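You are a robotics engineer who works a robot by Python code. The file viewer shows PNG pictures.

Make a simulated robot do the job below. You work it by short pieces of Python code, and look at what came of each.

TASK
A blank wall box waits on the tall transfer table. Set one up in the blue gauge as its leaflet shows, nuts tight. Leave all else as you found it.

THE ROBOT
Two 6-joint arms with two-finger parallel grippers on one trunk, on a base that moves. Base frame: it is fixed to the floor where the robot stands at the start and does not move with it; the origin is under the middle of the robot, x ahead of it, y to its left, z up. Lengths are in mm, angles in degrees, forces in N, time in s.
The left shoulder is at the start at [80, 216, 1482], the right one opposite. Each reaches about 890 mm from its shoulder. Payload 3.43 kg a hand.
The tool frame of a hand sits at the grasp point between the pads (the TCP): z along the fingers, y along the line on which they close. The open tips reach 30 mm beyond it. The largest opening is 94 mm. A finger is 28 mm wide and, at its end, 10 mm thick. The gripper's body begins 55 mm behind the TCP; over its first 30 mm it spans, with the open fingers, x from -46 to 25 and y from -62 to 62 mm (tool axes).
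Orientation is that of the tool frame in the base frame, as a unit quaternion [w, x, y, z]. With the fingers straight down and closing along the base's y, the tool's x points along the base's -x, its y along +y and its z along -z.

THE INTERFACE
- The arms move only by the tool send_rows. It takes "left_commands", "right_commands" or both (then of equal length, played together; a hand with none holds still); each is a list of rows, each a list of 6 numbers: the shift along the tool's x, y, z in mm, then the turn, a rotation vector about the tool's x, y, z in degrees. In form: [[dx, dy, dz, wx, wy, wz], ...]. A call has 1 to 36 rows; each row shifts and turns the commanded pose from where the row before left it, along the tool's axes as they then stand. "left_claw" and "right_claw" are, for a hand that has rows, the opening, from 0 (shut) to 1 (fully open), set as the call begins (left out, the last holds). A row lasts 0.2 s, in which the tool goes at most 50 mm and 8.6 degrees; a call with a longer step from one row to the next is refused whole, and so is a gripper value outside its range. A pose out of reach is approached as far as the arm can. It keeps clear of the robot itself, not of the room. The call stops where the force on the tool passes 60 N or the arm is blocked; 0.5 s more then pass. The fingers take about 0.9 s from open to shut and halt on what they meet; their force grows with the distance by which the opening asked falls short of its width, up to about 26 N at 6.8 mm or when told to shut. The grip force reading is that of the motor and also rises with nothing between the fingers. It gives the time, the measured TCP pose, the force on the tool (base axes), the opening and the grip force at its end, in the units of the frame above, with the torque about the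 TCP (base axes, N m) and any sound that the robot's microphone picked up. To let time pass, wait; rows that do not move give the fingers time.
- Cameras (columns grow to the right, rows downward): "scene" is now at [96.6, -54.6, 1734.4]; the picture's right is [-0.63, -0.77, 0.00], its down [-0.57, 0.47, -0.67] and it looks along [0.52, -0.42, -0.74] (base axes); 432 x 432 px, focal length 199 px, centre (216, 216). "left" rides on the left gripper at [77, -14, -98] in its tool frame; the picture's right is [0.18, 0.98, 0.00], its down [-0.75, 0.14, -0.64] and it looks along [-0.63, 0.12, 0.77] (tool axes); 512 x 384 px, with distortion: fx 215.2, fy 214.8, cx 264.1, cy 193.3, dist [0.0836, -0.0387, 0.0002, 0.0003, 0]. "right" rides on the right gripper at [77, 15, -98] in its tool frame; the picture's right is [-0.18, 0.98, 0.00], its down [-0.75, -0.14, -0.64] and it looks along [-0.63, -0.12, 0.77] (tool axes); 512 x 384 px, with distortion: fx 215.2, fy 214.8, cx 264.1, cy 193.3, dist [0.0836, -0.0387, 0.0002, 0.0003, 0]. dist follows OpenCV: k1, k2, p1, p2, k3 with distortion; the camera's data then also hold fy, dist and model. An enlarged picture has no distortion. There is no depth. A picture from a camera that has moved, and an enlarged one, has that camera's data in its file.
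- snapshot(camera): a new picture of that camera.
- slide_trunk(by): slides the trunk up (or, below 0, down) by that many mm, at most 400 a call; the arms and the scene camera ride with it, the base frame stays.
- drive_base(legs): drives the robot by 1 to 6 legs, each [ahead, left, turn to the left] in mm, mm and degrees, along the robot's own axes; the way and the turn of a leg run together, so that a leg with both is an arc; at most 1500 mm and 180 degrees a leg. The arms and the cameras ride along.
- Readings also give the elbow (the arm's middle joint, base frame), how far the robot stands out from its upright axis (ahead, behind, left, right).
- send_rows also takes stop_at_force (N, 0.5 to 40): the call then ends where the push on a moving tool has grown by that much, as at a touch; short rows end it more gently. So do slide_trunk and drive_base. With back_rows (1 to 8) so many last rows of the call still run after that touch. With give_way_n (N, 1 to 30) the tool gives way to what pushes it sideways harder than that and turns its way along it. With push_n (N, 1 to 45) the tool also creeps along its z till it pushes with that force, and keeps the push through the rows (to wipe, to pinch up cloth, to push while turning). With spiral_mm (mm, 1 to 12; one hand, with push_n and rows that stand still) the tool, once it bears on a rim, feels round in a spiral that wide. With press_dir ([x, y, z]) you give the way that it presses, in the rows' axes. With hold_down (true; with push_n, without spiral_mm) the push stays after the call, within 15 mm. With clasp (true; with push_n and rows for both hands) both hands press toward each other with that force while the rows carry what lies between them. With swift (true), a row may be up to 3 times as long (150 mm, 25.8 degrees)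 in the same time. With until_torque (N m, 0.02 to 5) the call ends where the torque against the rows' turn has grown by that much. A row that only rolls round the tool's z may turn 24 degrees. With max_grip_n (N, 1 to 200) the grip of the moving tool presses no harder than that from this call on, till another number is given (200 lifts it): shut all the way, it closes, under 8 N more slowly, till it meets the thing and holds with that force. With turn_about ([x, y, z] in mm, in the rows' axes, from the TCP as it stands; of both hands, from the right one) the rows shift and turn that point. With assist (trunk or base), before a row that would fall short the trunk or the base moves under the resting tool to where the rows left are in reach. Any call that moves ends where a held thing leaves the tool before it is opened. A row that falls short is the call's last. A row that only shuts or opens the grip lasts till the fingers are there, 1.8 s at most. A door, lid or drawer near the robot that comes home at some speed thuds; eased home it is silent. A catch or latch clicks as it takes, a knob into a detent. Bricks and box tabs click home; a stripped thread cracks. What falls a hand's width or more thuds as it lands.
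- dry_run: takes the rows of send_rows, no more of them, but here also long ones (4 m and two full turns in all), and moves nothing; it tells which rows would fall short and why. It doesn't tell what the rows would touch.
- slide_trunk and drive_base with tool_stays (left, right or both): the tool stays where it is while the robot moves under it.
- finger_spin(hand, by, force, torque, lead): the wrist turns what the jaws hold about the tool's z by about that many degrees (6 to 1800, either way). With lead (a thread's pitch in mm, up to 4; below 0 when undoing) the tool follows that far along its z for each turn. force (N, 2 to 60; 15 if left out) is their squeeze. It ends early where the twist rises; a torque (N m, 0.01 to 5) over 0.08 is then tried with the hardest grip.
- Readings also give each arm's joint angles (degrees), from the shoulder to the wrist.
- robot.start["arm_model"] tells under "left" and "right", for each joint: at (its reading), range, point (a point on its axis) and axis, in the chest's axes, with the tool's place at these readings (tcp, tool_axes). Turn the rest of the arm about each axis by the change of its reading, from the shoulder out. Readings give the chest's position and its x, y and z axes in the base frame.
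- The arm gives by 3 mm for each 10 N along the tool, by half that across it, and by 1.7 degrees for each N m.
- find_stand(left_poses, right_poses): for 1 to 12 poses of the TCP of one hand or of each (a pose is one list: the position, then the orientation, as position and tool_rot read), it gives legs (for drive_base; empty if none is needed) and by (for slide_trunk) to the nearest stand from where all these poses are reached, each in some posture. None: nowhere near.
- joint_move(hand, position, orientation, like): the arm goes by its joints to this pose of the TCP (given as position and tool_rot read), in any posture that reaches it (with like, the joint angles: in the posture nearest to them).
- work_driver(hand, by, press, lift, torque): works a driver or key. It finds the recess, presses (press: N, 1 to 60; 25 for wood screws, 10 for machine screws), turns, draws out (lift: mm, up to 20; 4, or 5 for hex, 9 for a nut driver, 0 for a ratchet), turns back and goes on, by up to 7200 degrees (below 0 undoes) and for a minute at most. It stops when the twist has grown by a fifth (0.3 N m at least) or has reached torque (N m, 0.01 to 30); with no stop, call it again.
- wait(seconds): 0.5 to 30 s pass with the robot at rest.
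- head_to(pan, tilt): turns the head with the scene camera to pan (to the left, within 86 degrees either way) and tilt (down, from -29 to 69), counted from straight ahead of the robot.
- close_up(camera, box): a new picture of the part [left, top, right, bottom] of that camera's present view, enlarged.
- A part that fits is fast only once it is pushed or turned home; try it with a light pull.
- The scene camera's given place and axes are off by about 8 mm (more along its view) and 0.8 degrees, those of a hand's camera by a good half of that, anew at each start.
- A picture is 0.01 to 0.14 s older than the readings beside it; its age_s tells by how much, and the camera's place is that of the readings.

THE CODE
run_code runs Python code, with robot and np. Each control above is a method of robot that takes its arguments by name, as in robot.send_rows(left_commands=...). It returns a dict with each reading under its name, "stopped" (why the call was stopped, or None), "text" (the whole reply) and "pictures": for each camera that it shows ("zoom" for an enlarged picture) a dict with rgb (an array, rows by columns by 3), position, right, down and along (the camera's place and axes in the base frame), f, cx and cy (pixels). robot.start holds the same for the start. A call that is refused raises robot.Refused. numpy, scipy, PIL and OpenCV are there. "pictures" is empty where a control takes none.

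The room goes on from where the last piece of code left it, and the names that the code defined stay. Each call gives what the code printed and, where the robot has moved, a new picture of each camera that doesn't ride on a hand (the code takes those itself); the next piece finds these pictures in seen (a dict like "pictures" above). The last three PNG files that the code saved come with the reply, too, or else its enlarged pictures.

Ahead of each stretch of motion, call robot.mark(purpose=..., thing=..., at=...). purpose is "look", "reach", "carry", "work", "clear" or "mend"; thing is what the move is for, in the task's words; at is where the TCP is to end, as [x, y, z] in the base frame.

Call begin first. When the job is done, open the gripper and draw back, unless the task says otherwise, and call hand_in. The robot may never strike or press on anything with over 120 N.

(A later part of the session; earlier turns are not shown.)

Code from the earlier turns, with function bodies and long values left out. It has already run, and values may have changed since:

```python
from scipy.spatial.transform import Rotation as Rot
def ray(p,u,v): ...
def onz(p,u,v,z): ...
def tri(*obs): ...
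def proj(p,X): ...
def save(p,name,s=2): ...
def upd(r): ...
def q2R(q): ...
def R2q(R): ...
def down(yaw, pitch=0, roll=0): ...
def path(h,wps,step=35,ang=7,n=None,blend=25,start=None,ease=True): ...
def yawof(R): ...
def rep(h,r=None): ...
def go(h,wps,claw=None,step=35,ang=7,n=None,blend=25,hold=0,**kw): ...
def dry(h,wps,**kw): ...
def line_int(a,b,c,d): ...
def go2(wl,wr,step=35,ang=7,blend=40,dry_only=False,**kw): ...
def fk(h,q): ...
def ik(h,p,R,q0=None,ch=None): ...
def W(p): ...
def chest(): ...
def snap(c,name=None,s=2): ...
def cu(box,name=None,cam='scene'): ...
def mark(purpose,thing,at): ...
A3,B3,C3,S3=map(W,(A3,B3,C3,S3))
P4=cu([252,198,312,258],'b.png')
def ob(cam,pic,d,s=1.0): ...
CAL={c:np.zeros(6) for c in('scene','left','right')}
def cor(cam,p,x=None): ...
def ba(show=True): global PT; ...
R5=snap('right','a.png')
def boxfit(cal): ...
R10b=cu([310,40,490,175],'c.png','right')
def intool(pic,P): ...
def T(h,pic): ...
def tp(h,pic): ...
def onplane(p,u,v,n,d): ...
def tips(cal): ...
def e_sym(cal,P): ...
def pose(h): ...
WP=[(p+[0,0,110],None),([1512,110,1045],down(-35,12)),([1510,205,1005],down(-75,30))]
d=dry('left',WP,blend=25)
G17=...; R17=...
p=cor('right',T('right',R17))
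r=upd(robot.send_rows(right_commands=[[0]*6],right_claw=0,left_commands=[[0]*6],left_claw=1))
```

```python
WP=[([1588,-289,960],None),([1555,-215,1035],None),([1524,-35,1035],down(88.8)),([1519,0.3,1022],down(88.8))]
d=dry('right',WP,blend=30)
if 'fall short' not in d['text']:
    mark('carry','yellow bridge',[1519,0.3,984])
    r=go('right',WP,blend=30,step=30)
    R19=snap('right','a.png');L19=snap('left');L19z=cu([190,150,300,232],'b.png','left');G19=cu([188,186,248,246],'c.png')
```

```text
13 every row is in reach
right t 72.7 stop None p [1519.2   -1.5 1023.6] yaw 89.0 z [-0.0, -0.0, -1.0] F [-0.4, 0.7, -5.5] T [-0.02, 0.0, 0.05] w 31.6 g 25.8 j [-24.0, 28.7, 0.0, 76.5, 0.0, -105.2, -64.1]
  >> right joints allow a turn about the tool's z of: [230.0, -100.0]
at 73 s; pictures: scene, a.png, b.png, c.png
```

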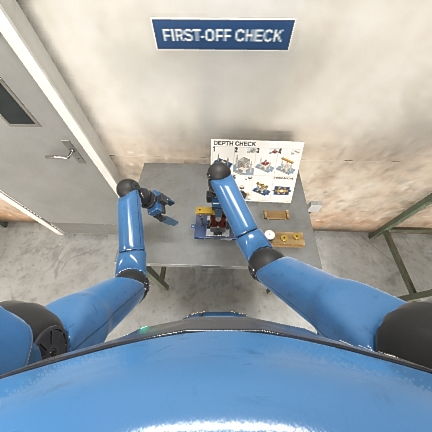

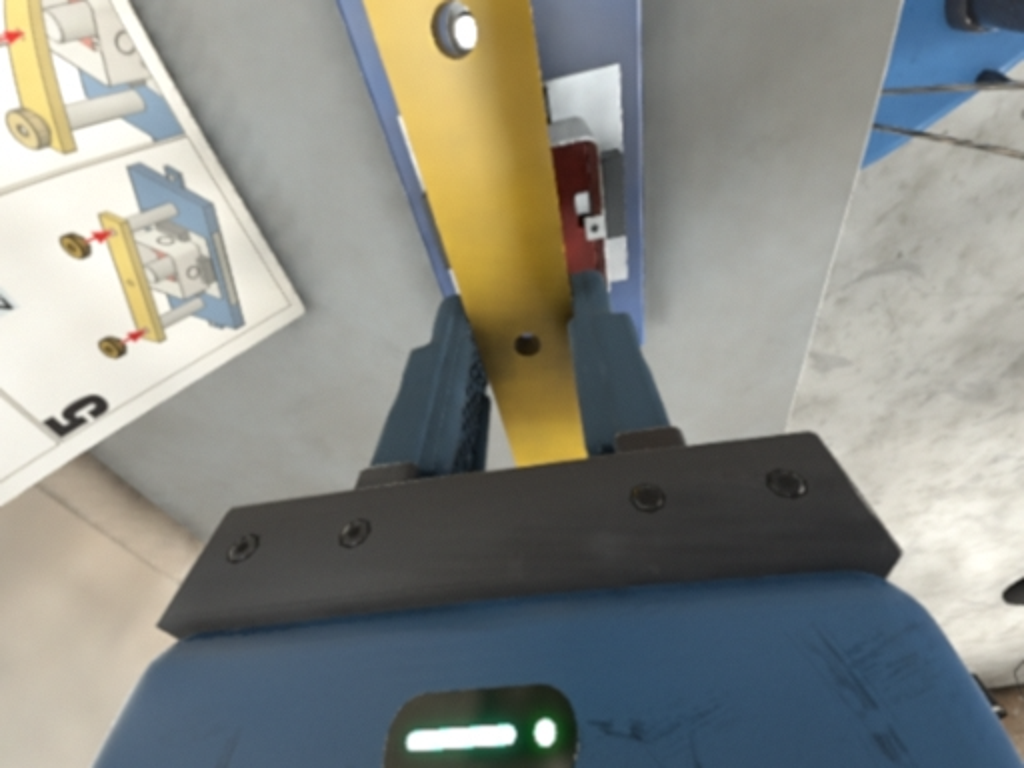

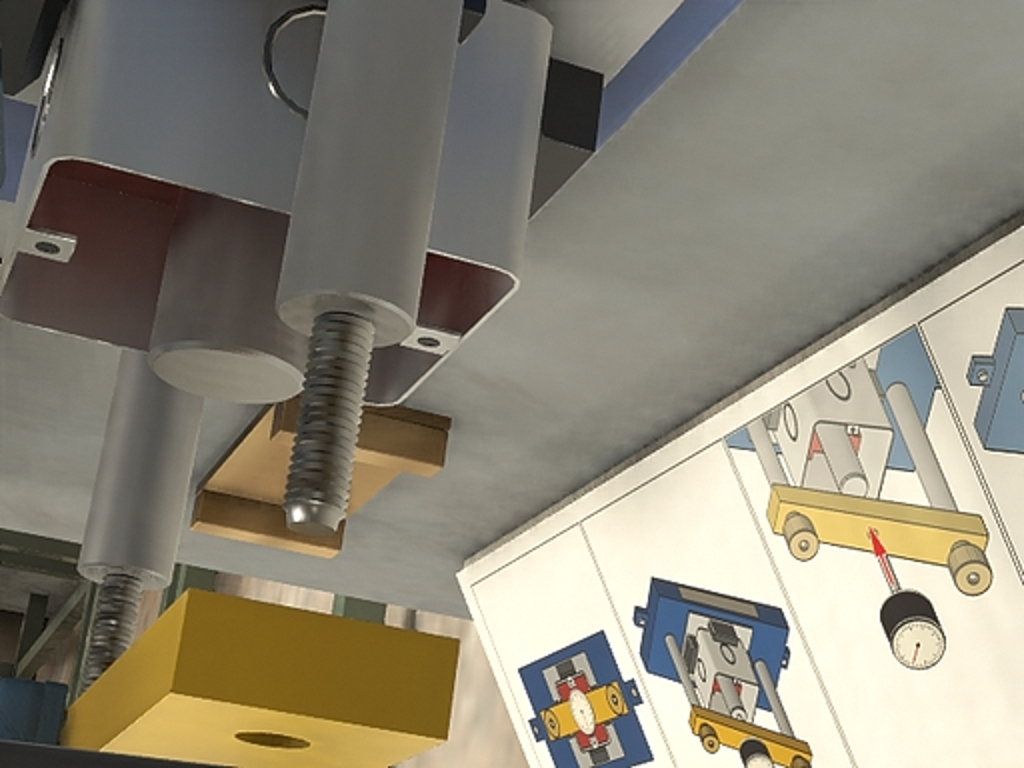

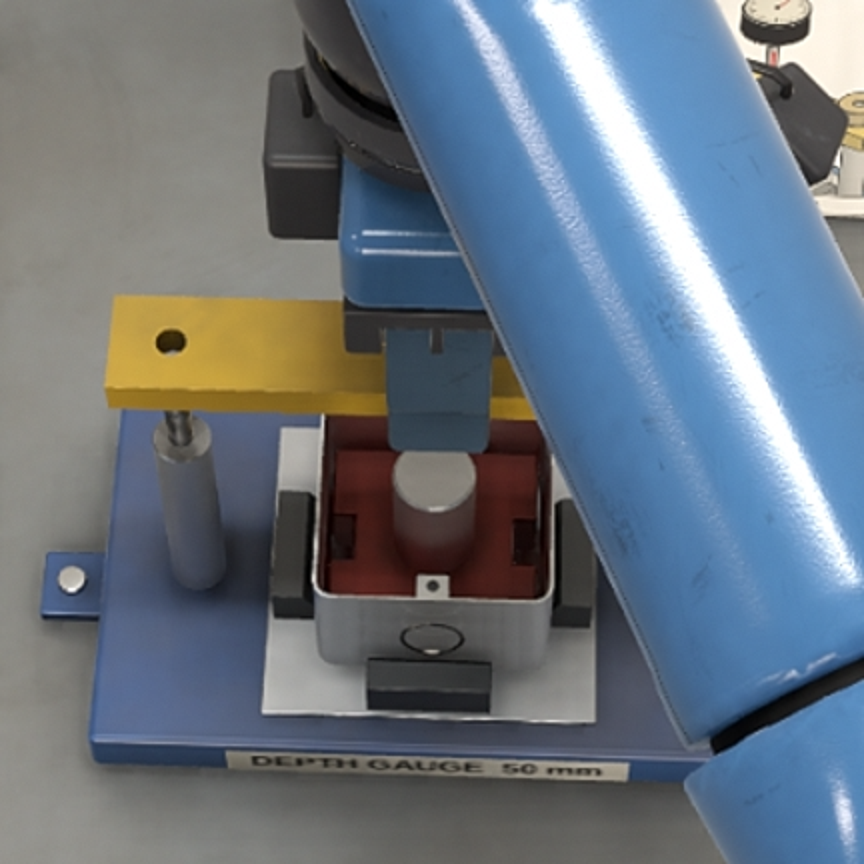

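```python
R19z=cu([195,0,259,48],'a.png','right')
pl=cor('left',L19z);ps=cor('scene',G19)
hl,e=tri((pl,273/2,740/2),(ps,171/2,341/2));sl,e2=tri((pl,312/2,528/2),(cor('scene',G17),175/2,244/2));print('left hole',hl,e,'stud',sl,e2,'diff',hl-sl)
print('thick',onplane(pl,188/2,588/2,[0,1,0],97),onplane(pl,172/2,692/2,[0,1,0],97),onplane(pl,459/2,638/2,[0,1,0],96.5),onplane(pl,447/2,738/2,[0,1,0],96.5),'shoulder',onplane(pl,346/2,318/2,[0,1,0],sl[1]))
```

```text
left hole [1520.5   77.8 1008. ] [0.4, 0.4] stud [1520.8   78.5  981.6] [0.6, 0.6] diff [-0.3 -0.7 26.4]
thick [1505.1   97.   996.8] [1505.3   97.  1008.3] [1536.4   96.5  996.6] [1536.5   96.5 1008.2] shoulder [1521.4   78.5  953.9]
at 73 s; pictures: a.png
```

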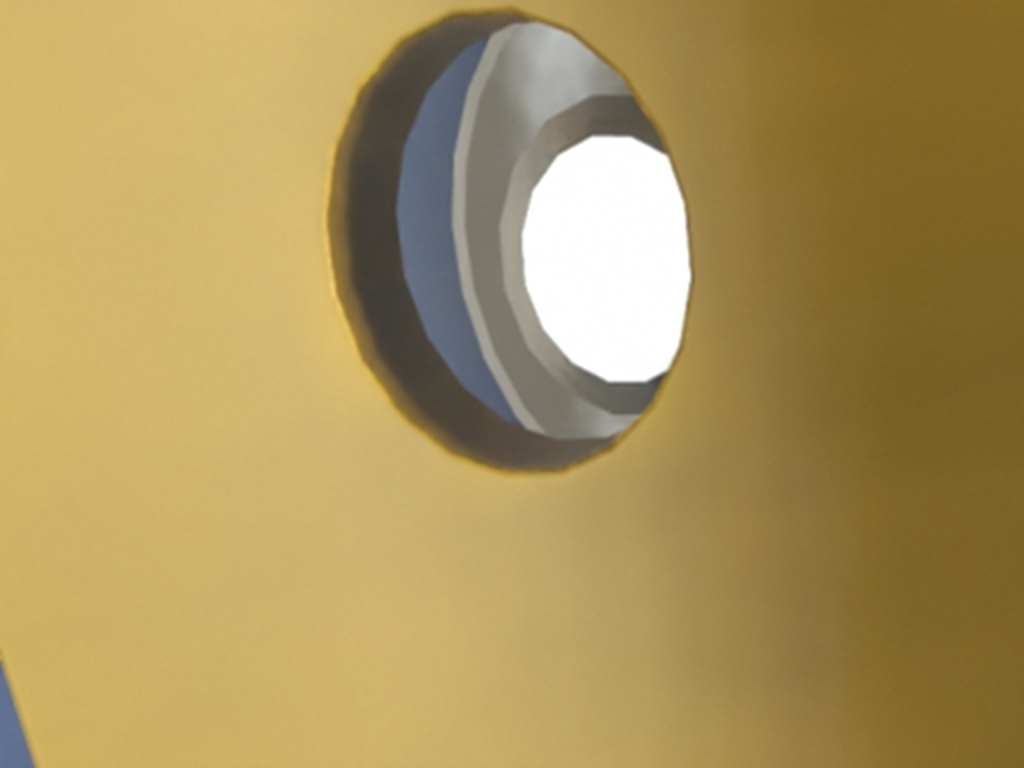

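```python
p=cor('right',R19z);P=tp('right',R19z);zh=P[0][2]-17
h=onz(p,510/2,241/2,zh);s=onz(p,618/2,259/2,zh-26.4);print(h,s,h-s,'hole dia',np.linalg.norm(onz(p,328/2,220/2,zh)-onz(p,692/2,262/2,zh)),'stud dia',np.linalg.norm(onz(p,605/2,94/2,zh-27.4)-onz(p,625/2,415/2,zh-27.4)))
```

```text
[1518.   -78.8 1006.6] [1518.3  -77.9  980.2] [-0.3 -0.9 26.4] hole dia 9.2616904286329 stud dia 7.956991190052463
at 73 s; pictures: none, as the robot has not moved
```

```python
def rel(h,d,dyaw=0,n=1,**kw):
    p,R=pose(h)
    rows=path(h,[(p+np.array(d,float),Rot.from_euler('z',dyaw,degrees=True)*R)],n=n,start=(p,R),ease=False)
    claw=kw.pop('claw',None);hold=kw.pop('hold',0);a={h+'_commands':rows+[[0]*6]*hold}
    if claw is not None: a[h+'_claw']=claw
    r=upd(robot.send_rows(**a,**kw));rep(h,r);return r
r=rel('right',[0.2,0.7,-11],n=3)
R20z=cu([195,0,259,48],'a.png','right');L20z=cu([190,150,300,232],'b.png','left')
```

```text
right t 73.6 stop None p [1521.8    0.5 1012.2] yaw 89.0 z [-0.003, -0.001, -1.0] F [-0.5, 0.2, -4.8] T [0.0, 0.0, 0.01] w 31.6 g 26.2 j [-24.0, 28.8, 0.0, 74.1, 0.0, -103.0, -64.1]
  >> right joints allow a turn about the tool's z of: [230.0, -100.0]
at 74 s; pictures: scene, a.png, b.png
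```

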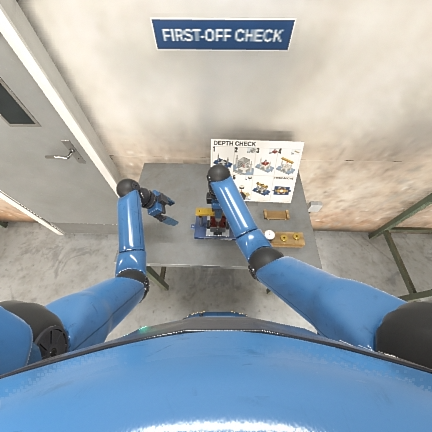

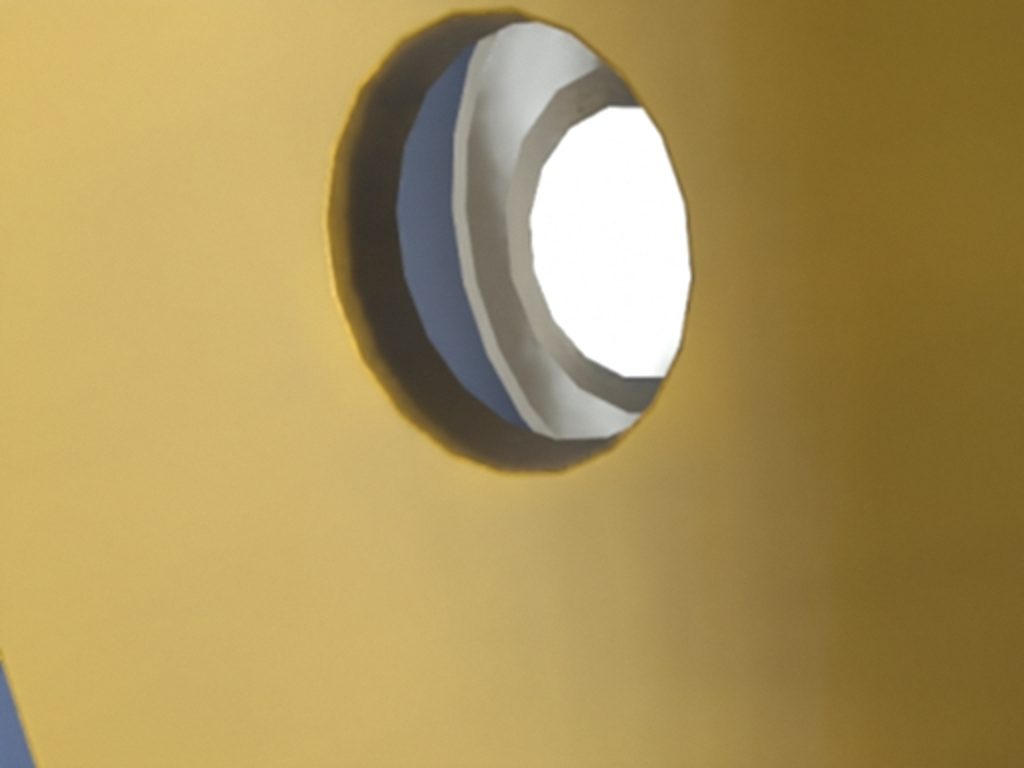

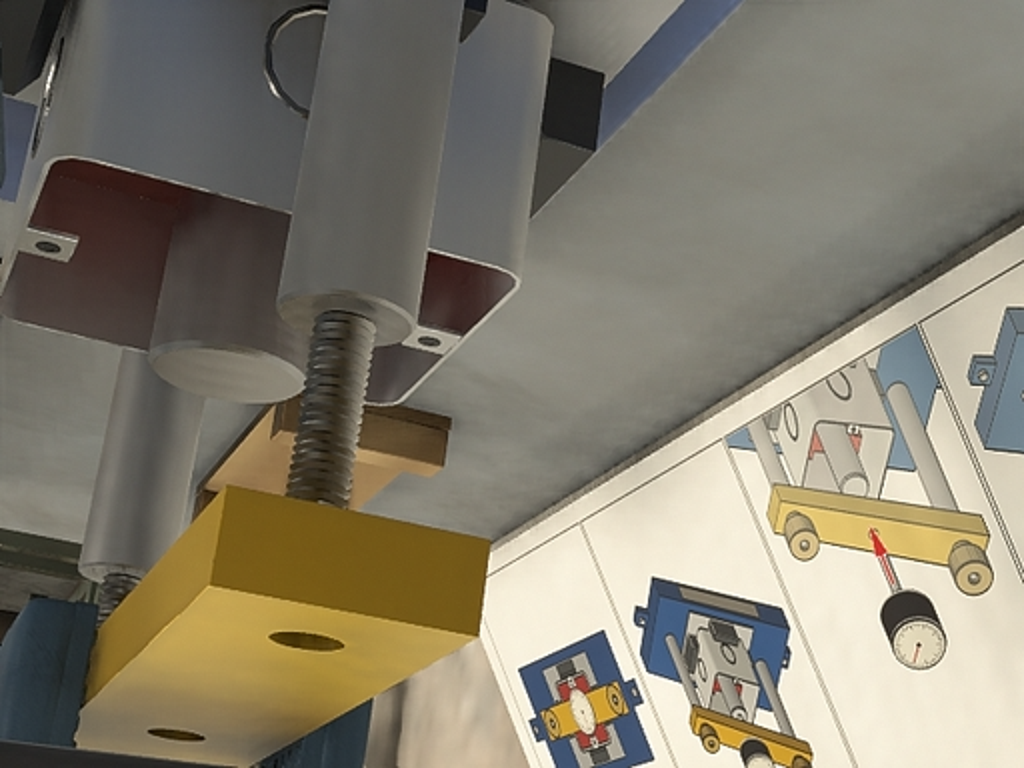

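```python
p=cor('right',R20z);P=tp('right',R20z);zh=P[0][2]-17
h2=onplane(pl,307/2,641/2,[0,1,0],78.2);print('left',h2-sl)
h=onz(p,510/2,241/2,zh);s=onz(p,635/2,242/2,zh-(h2-sl)[2]);print('right',h-s)
```

```text
left [ 2.2 -0.3 14.2]
right [ 1.7 -0.6 14.2]
at 74 s; pictures: none, as the robot has not moved
```

```python
r=rel('right',[-1.8,0.4,-0.7],n=1)
R21z=cu([195,0,259,48],'a.png','right');L21z=cu([190,150,300,232],'b.png','left')
```

```text
right t 74.1 stop None p [1519.2    1.1 1011.1] yaw 89.0 z [-0.002, -0.001, -1.0] F [0.0, -0.4, -5.1] T [-0.01, 0.03, 0.04] w 31.6 g 25.8 j [-24.2, 28.6, 0.0, 74.4, 0.0, -103.0, -63.9]
  >> right joints allow a turn about the tool's z of: [230.0, -100.0]
at 74 s; pictures: scene, a.png, b.png
```

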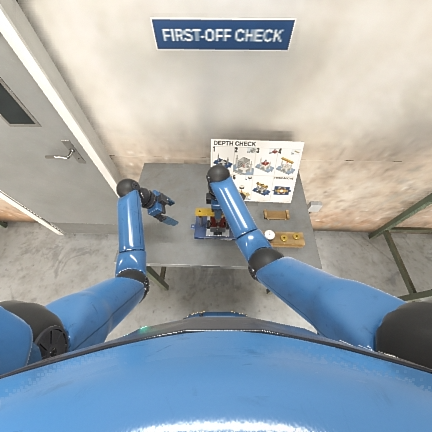

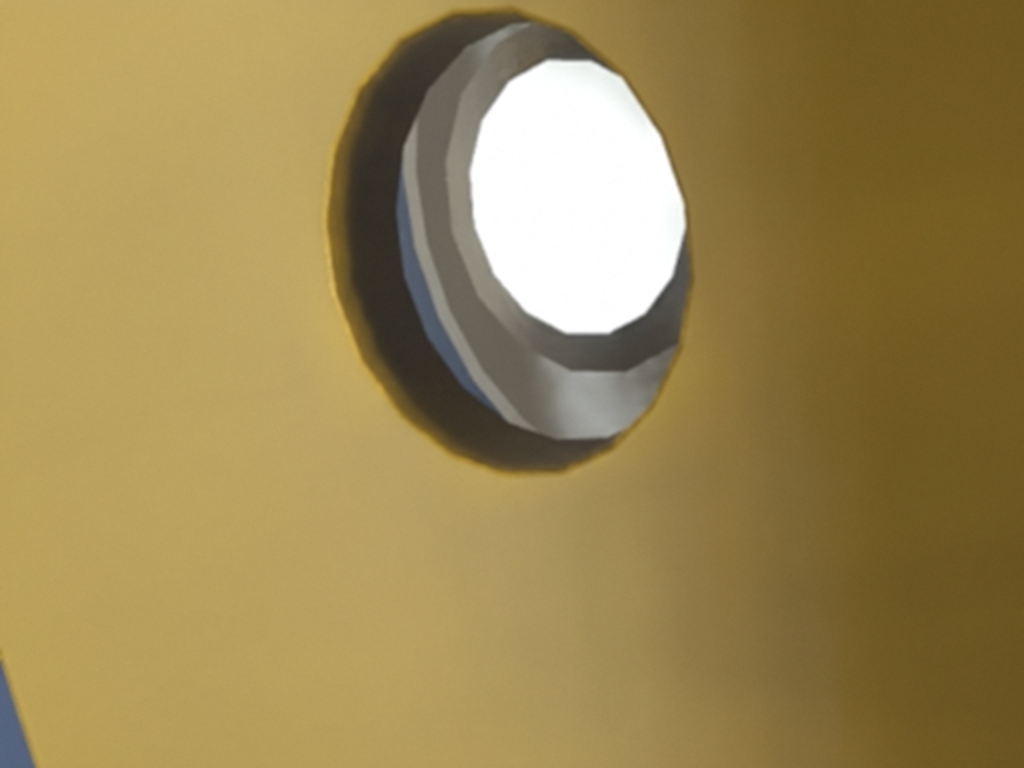

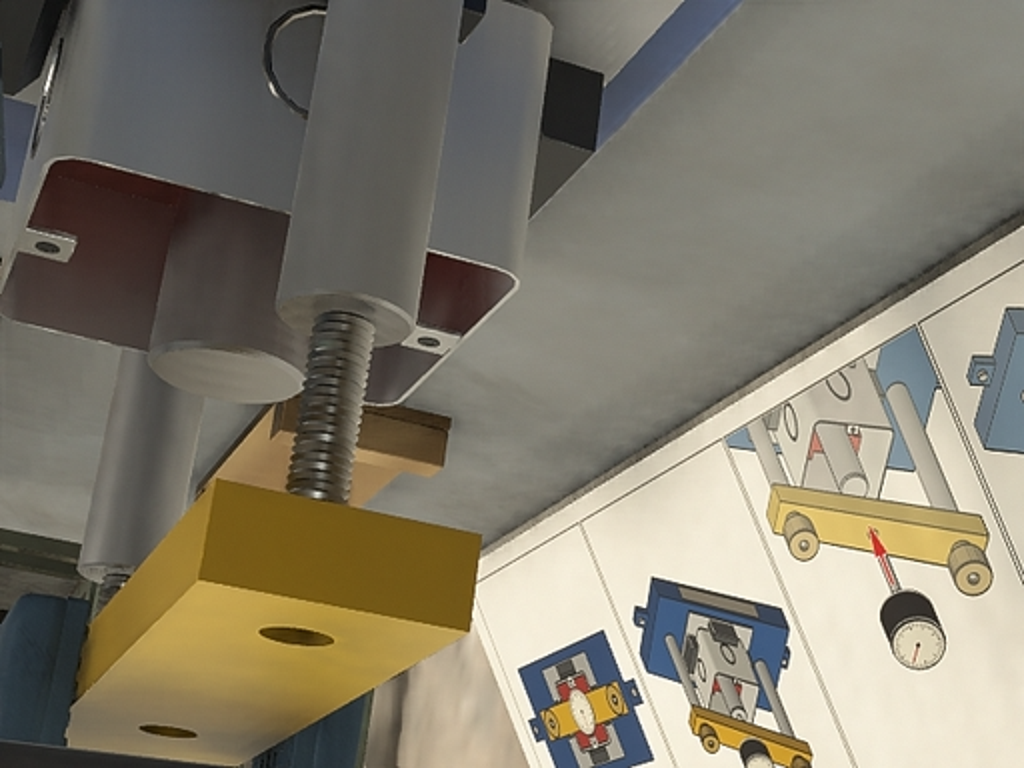

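```python
p,R=pose('right')
r=go('right',[(p+[-.5,-.1,-3],None),(p+[-.5,-.1,-36],None)],step=3,blend=0,stop_at_force=10)
L22z=cu([190,150,300,232],'b.png','left');G22=cu([188,186,248,246],'c.png')
```

```text
right t 77.5 stop stopped in row 14 (right hand): the force on the tool changed by as much as was asked; the commanded pose now lies on the row's line, as far along as the tool got p [1519.2    1.6  980.4] yaw 89.0 z [-0.001, -0.003, -1.0] F [0.4, 0.3, -4.9] T [-0.01, 0.0, 0.01] w 31.6 g 26.1 j [-24.1, 28.4, 0.0, 69.2, 0.0, -97.8, -63.9]
  >> right joints allow a turn about the tool's z of: [230.0, -100.0]
  >> stopped in row 14 (right hand): the force on the tool changed by as much as was asked; the commanded pose now lies on the row's line, as far along as the tool got
at 78 s; pictures: scene, b.png, c.png
```

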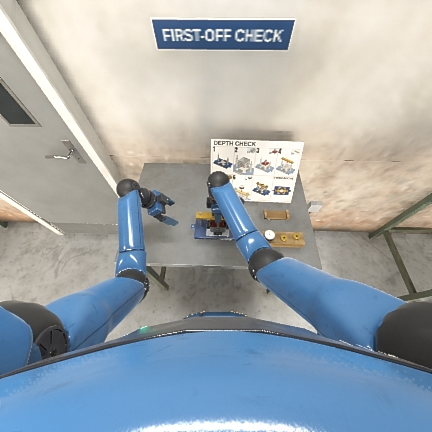

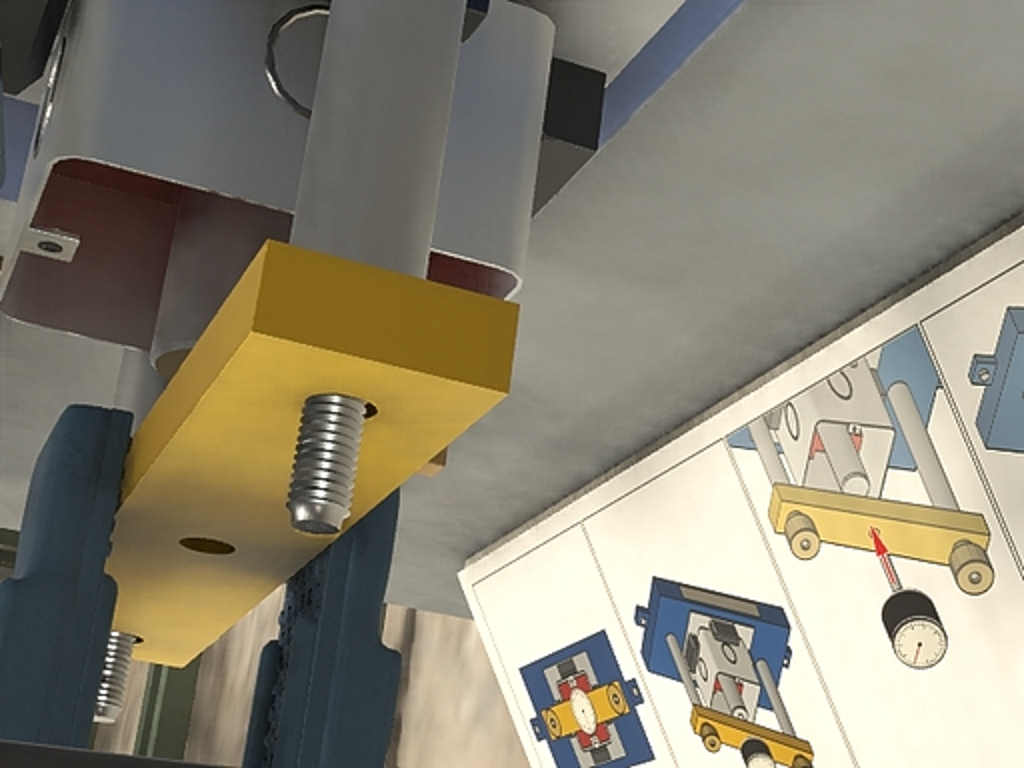

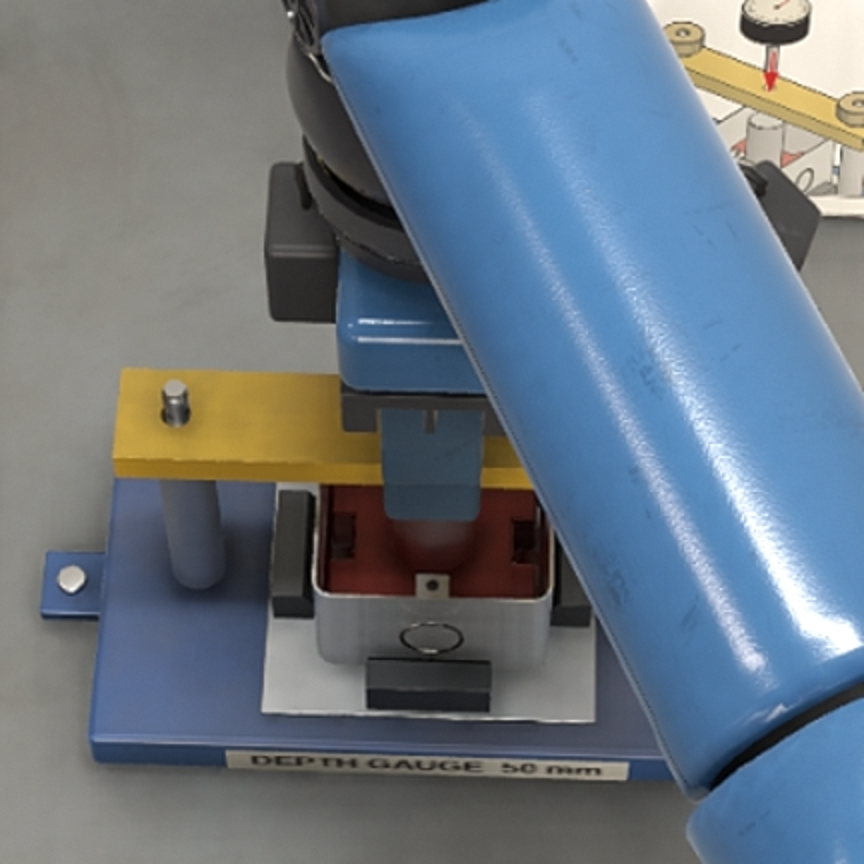

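```python
print('block top',tri((cor('right',R10b),287/2,765/2),(cor('right',R5),434/2,135/2),(cor('scene',P4),102/2,477/2)))
p=cor('right',R10b);n1=PT['n1']
print('nut dia',np.linalg.norm(onz(p,778/2,135/2,n1[2])-n1),np.linalg.norm(onz(p,610/2,298/2,n1[2])-n1))
mark('clear','yellow bridge',[1519,1,1030])
r=upd(robot.send_rows(right_commands=[[0]*6],right_claw=0.55));rep('right',r)
p,R=pose('right')
WP=[(p+[0,0,52],None),([1500,-130,1028],None),([1446.2,-295,960],down(89))]
d=dry('right',WP,blend=20)
if 'fall short' not in d['text']:
    mark('reach','first nut',[1446.2,-295,919])
    r=go('right',WP,blend=20,step=32)
    R23=snap('right','a.png');R23z=cu([195,75,325,172],'b.png','right')
```

```text
block top (array([1485.3, -189.7,  884.6]), [0.1, 0.8, 0.7])
nut dia 14.447947861939868 15.060094225473426
right t 78.4 stop None p [1519.4    1.9  980.2] yaw 89.0 z [-0.001, -0.002, -1.0] F [-0.6, -0.5, -0.1] T [-0.02, 0.04, 0.03] w 52.0 g 0.1 j [-24.2, 28.5, 0.0, 69.2, 0.0, -97.7, -63.9]
  >> left_mean force: [-0.25, -0.07, 0.13]
  >> right_mean force: [0.7, -0.11, -0.98]
  >> right joints allow a turn about the tool's z of: [230.0, -100.0]
12 every row is in reach
right t 81.4 stop None p [1444.2 -294.4  960. ] yaw 89.1 z [0.002, -0.0, -1.0] F [1.3, 1.1, -0.4] T [0.02, 0.05, 0.0] w 52.0 g 0.0 j [11.5, 8.2, 0.0, 95.1, 0.1, -103.2, -99.5]
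  >> right joints allow a turn about the tool's z of: [270.0, -70.0]
at 81 s; pictures: scene, a.png, b.png
```

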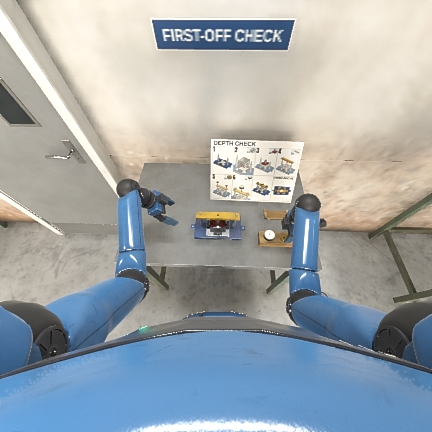

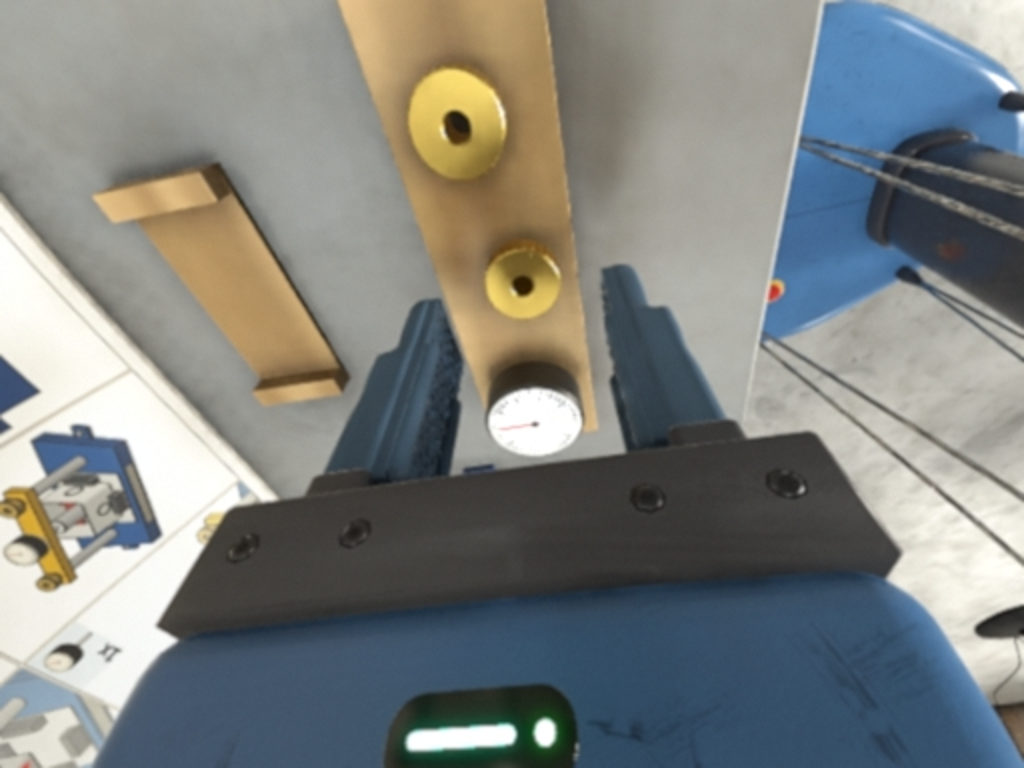

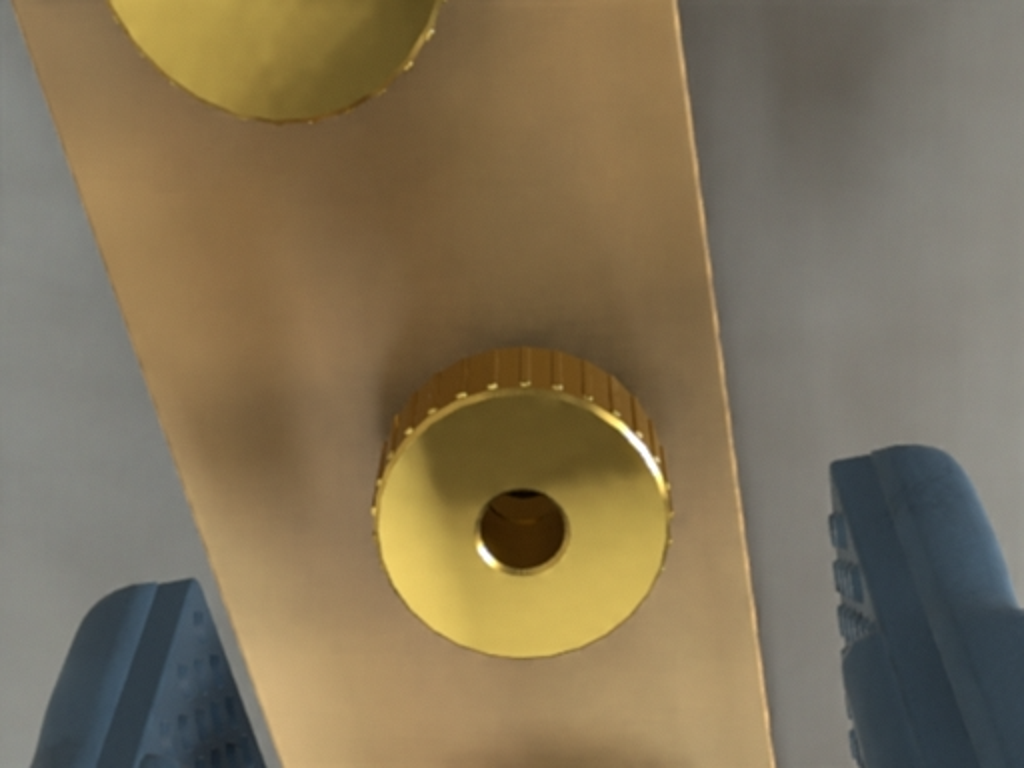

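```python
ob('right',R23z,dict(n1=(523,531)),1);ob('right',R23,dict(n2=(456.5,128),dial=(535,425)),.5)
ba(False);print(PT['n1'],PT['n2'],PT['dial'],np.round(CAL['right'],2).tolist(),tips(CAL))
p=cor('right',R23z);z=PT['n1'][2]
n=onz(p,523/2,531/2,z);e=onz(p,525/2,385/2,z-.5);print(n,e,onz(p,525/2,658/2,z),'knurl bottom',onplane(p,527/2,347/2,[0,1,0],e[1]),'tcp',tp('right',R23z)[0])
pb=cor('scene',B3);print([onplane(pb,674/2,v/2,[1,0,0],n[0]-15) for v in(538,553)])
```

```text
[1446.1 -294.7  903.5] [1454.6 -350.6  903.5] [1454.8 -228.7  914.2] [0.55, 1.1, -1.36, 0.11, -0.13, 0.33] (array([ 13.9, -29.2,  30. ]), array([14.2, 28.9, 30. ]), array([ 13.2, -26.6,  30. ]), array([13.1, 27. , 30. ]))
[1446.  -294.4  903.5] [1442.7 -308.8  903. ] [1448.9 -280.1  903.5] knurl bottom [1442.5 -308.8  893.6] tcp [1444.2 -294.4  960. ]
[array([1431. , -292.1,  903.4]), array([1431. , -293.3,  891.1])]
at 81 s; pictures: none, as the robot has not moved
```

```python
r=go('right',[([1445.7,-294.5,920],down(89))],step=16)
R24z=cu([195,120,325,217],'b.png','right')
```

```text
right t 82.7 stop None p [1445.2 -294.4  917.9] yaw 88.9 z [0.002, 0.001, -1.0] F [-0.7, 0.0, -0.7] T [-0.01, 0.01, 0.0] w 52.0 g 0.0 j [11.4, 8.1, 0.0, 87.6, 0.0, -95.6, -99.4]
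  >> right joints allow a turn about the tool's z of: [270.0, -70.0]
at 83 s; pictures: scene, b.png
```

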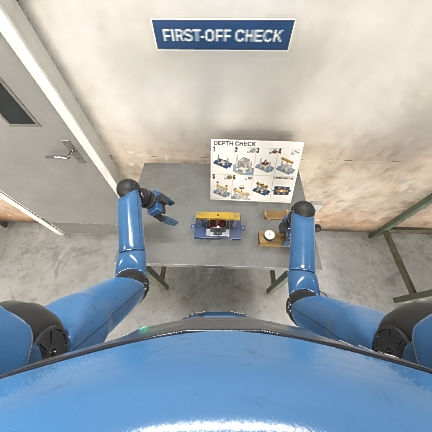

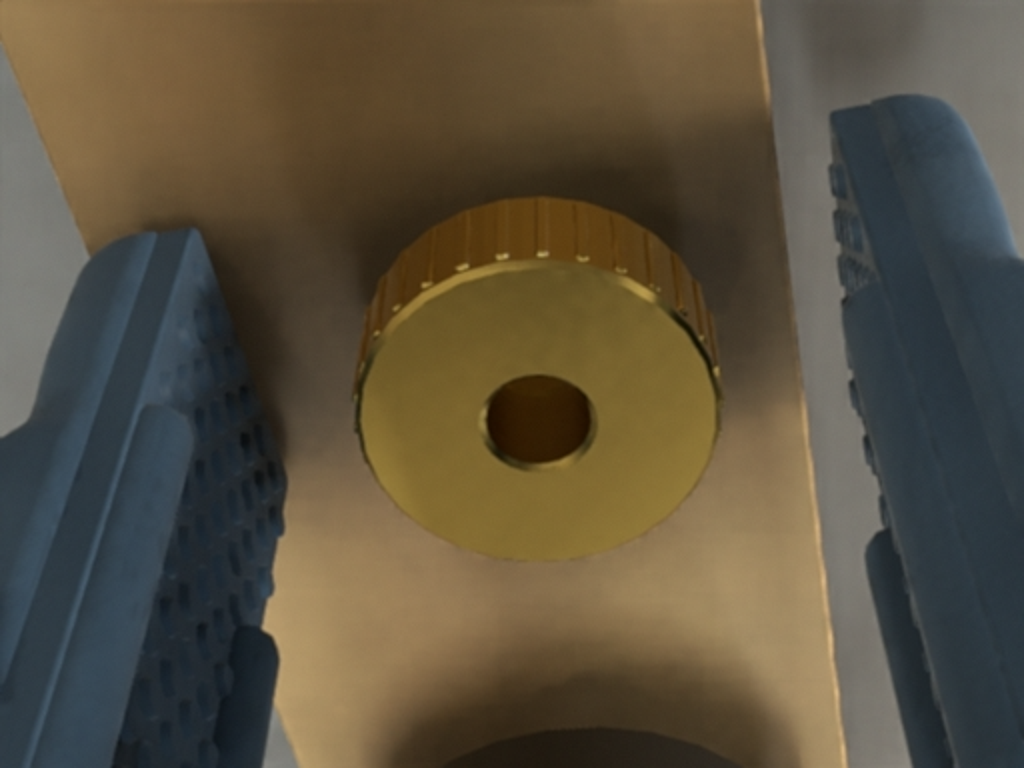

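```python
p=cor('right',T('right',R24z))
for z in (14,15,16,17): print(z,onz(p,538/2,422/2,z),np.linalg.norm(onz(p,352/2,410/2,z+.5)-onz(p,723/2,400/2,z+.5)))
r=upd(robot.send_rows(right_commands=[[0]*6],right_claw=0));rep('right',r)
R25z=cu([195,120,325,217],'b.png','right')
```

```text
14 [-0.1 -0.1 14. ] 29.802553057091306
15 [-0.8 -0.3 15. ] 30.063400079982106
16 [-1.5 -0.4 16. ] 30.324247102872896
17 [-2.2 -0.5 17. ] 30.585094125763693
right t 83.8 stop None p [1445.4 -294.4  918.3] yaw 88.9 z [0.001, 0.001, -1.0] F [-0.5, -0.4, 0.3] T [0.0, 0.0, -0.04] w 28.9 g 26.0 j [11.4, 8.1, 0.0, 87.6, 0.0, -95.7, -99.4]
  >> left_mean force: [-0.15, 0.13, -0.27]
  >> right_mean force: [-0.02, -0.01, 0.0]
  >> right joints allow a turn about the tool's z of: [270.0, -70.0]
at 84 s; pictures: scene, b.png
```

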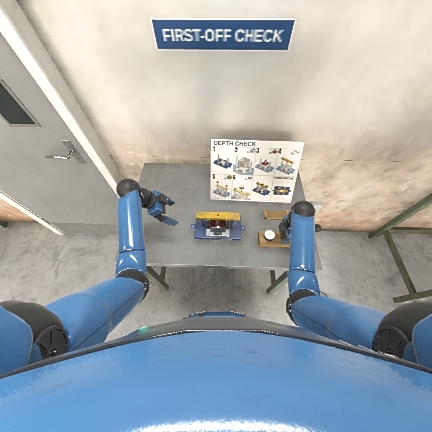

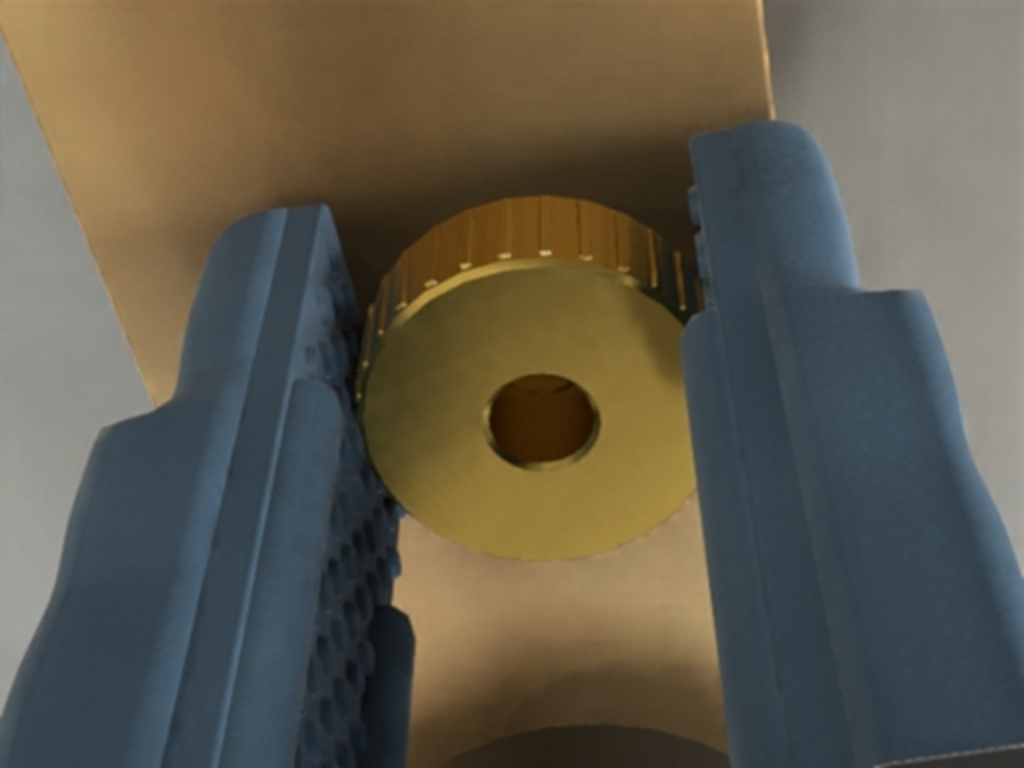

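```python
mark('carry','first nut',[1521,79,1012])
p,R=pose('right')
r=go2([([1470,250,995],down(-68,42))],[(p+[0,0,50],None),([1480,-190,1035],None),([1518,45,1040],None),([1520.5,78.6,1026],down(89))],step=32,blend=20)
R26z=cu([195,100,325,197],'a.png','right');L26=snap('left','b.png')
u,v=proj(cor('left',L26),PT['sL'])[0];LB=[u-65,v-35,u+30,v+36];L26z=cu(LB,'c.png','left')
```

```text
16 every row is in reach
left t 87.5 stop None p [1468.   250.5  994.5] yaw -68.2 z [0.246, -0.623, -0.742] F [-0.4, -0.4, 1.2] T [0.0, -0.01, 0.0] w 93.9 g 0.1 j [23.2, 9.7, 0.0, 90.1, 42.7, -98.8, -84.9]
right t 87.5 stop None p [1525.8   77.5 1026.1] yaw 88.9 z [0.003, -0.002, -1.0] F [0.2, 0.8, -1.0] T [0.03, 0.03, 0.01] w 28.9 g 26.6 j [-30.9, 36.5, 0.0, 63.6, -0.1, -100.0, -57.1]
  >> left joints allow a turn about the tool's z of: [80.0, -250.0]
  >> right joints allow a turn about the tool's z of: [230.0, -110.0]
at 87 s; pictures: scene, a.png, b.png, c.png
```

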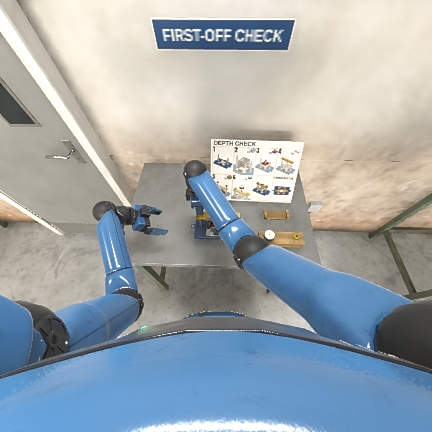

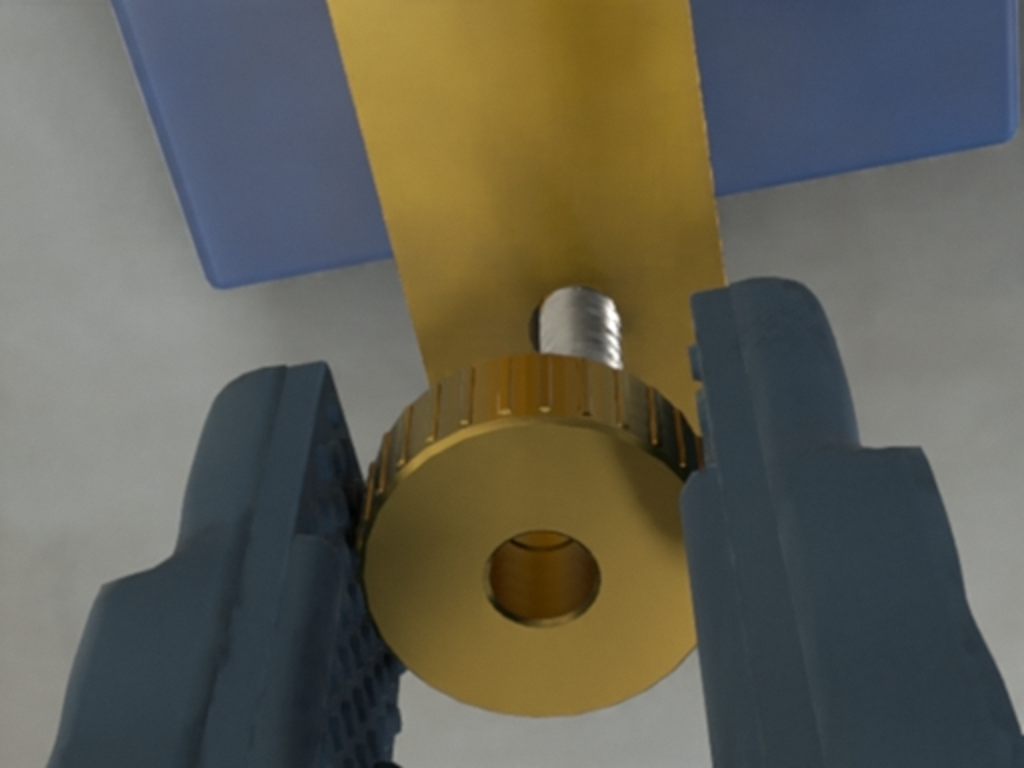

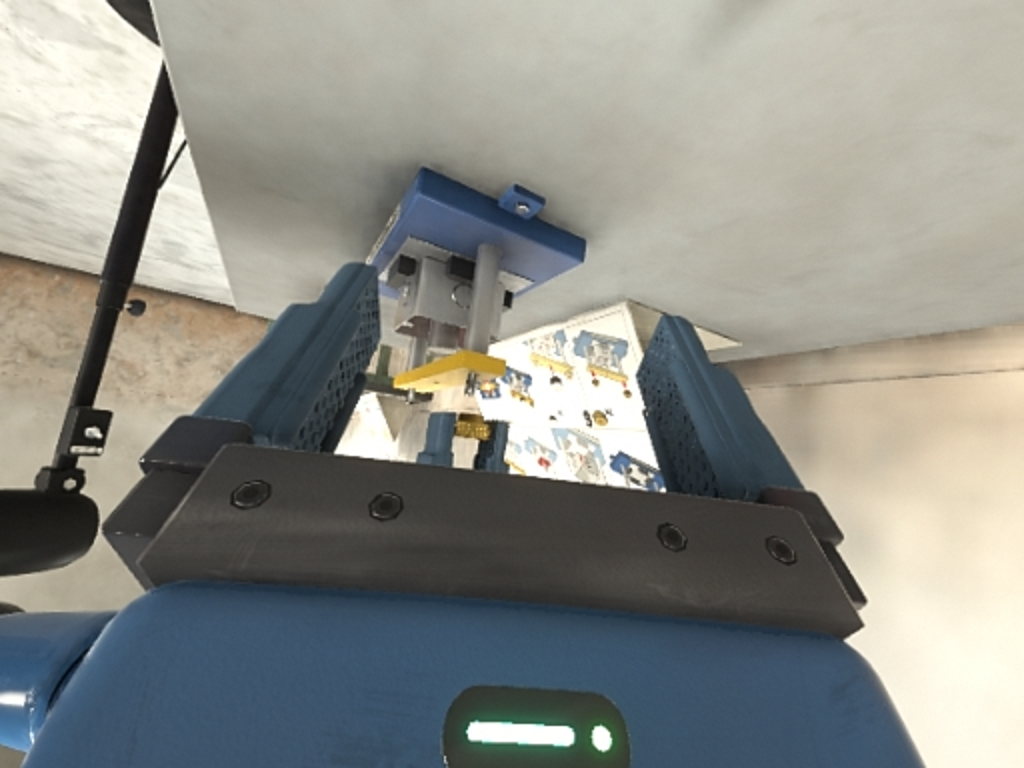

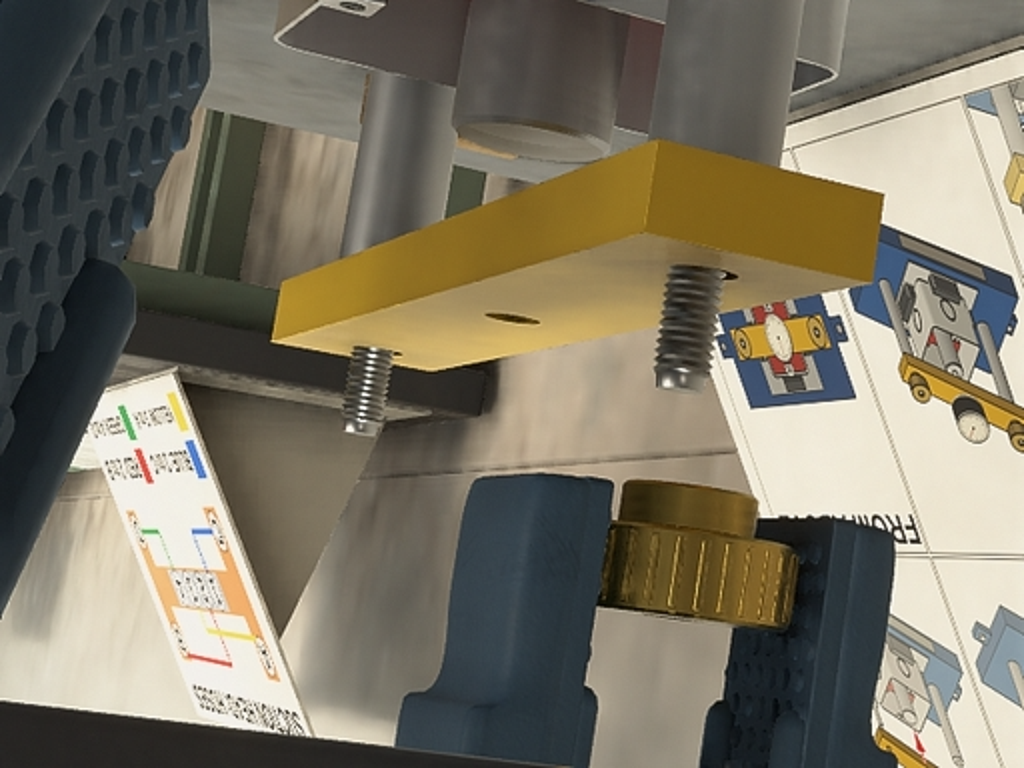

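```python
pl=cor('left',L26z)
def side(p,u,v,X):
    n=X-p['position'];n[2]=0;n/=np.linalg.norm(n);t=np.array([-n[1],n[0],0]);Y=onplane(p,u/2,v/2,n,X@n);return np.array([(Y-X)@t,Y[2]]),t
s,t=side(pl,680,388,PT['sL']);print('stud',s,np.round(t,2).tolist())
for n,uv in dict(colL=(622,485),colR=(757,501),topL=(596,602),topR=(795,628),base=(697,272),tip=(612,481)).items(): print(n,side(pl,*uv,PT['sL'])[0]-s)
p=cor('right',R26z);P=tp('right',R26z)
nut=onz(p,542/2,578/2,P[0][2]-14.7);print('nut',nut)
for zb_ in (963,964,965): print(zb_,'stud base front',onz(p,578/2,286/2,zb_),'bridge edges',onz(p,392/2,260/2,zb_),onz(p,720/2,230/2,zb_))
```

```text
stud [ -1.6 981.7] [0.93, 0.36, 0.0]
colL [-5.5 13.6]
colR [12.  13.3]
topL [-6.6 28.9]
topR [19.2 28.9]
base [ -0.  -15.5]
tip [-6.9 13.2]
nut [1525.7   78.1 1011.4]
963 stud base front [1521.7   76.3  963. ] bridge edges [1539.5   69.6  963. ] [1506.7   73.4  963. ]
964 stud base front [1521.6   75.8  964. ] bridge edges [1539.3   69.2  964. ] [1506.7   73.   964. ]
965 stud base front [1521.5   75.4  965. ] bridge edges [1539.1   68.8  965. ] [1506.7   72.5  965. ]
at 87 s; pictures: none, as the robot has not moved
```

```python
r=rel('right',[-3.8,0.4,-10.5],n=3)
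R27z=cu([195,100,325,197],'a.png','right');L27z=cu(LB,'c.png','left')
```

```text
right t 88.6 stop None p [1520.9   76.9 1016.3] yaw 88.8 z [0.002, -0.001, -1.0] F [-0.3, -0.1, -0.8] T [0.01, -0.01, 0.0] w 28.9 g 26.1 j [-31.1, 35.5, 0.0, 63.4, 0.0, -98.9, -56.9]
  >> right joints allow a turn about the tool's z of: [220.0, -110.0]
at 89 s; pictures: scene, a.png, c.png
```

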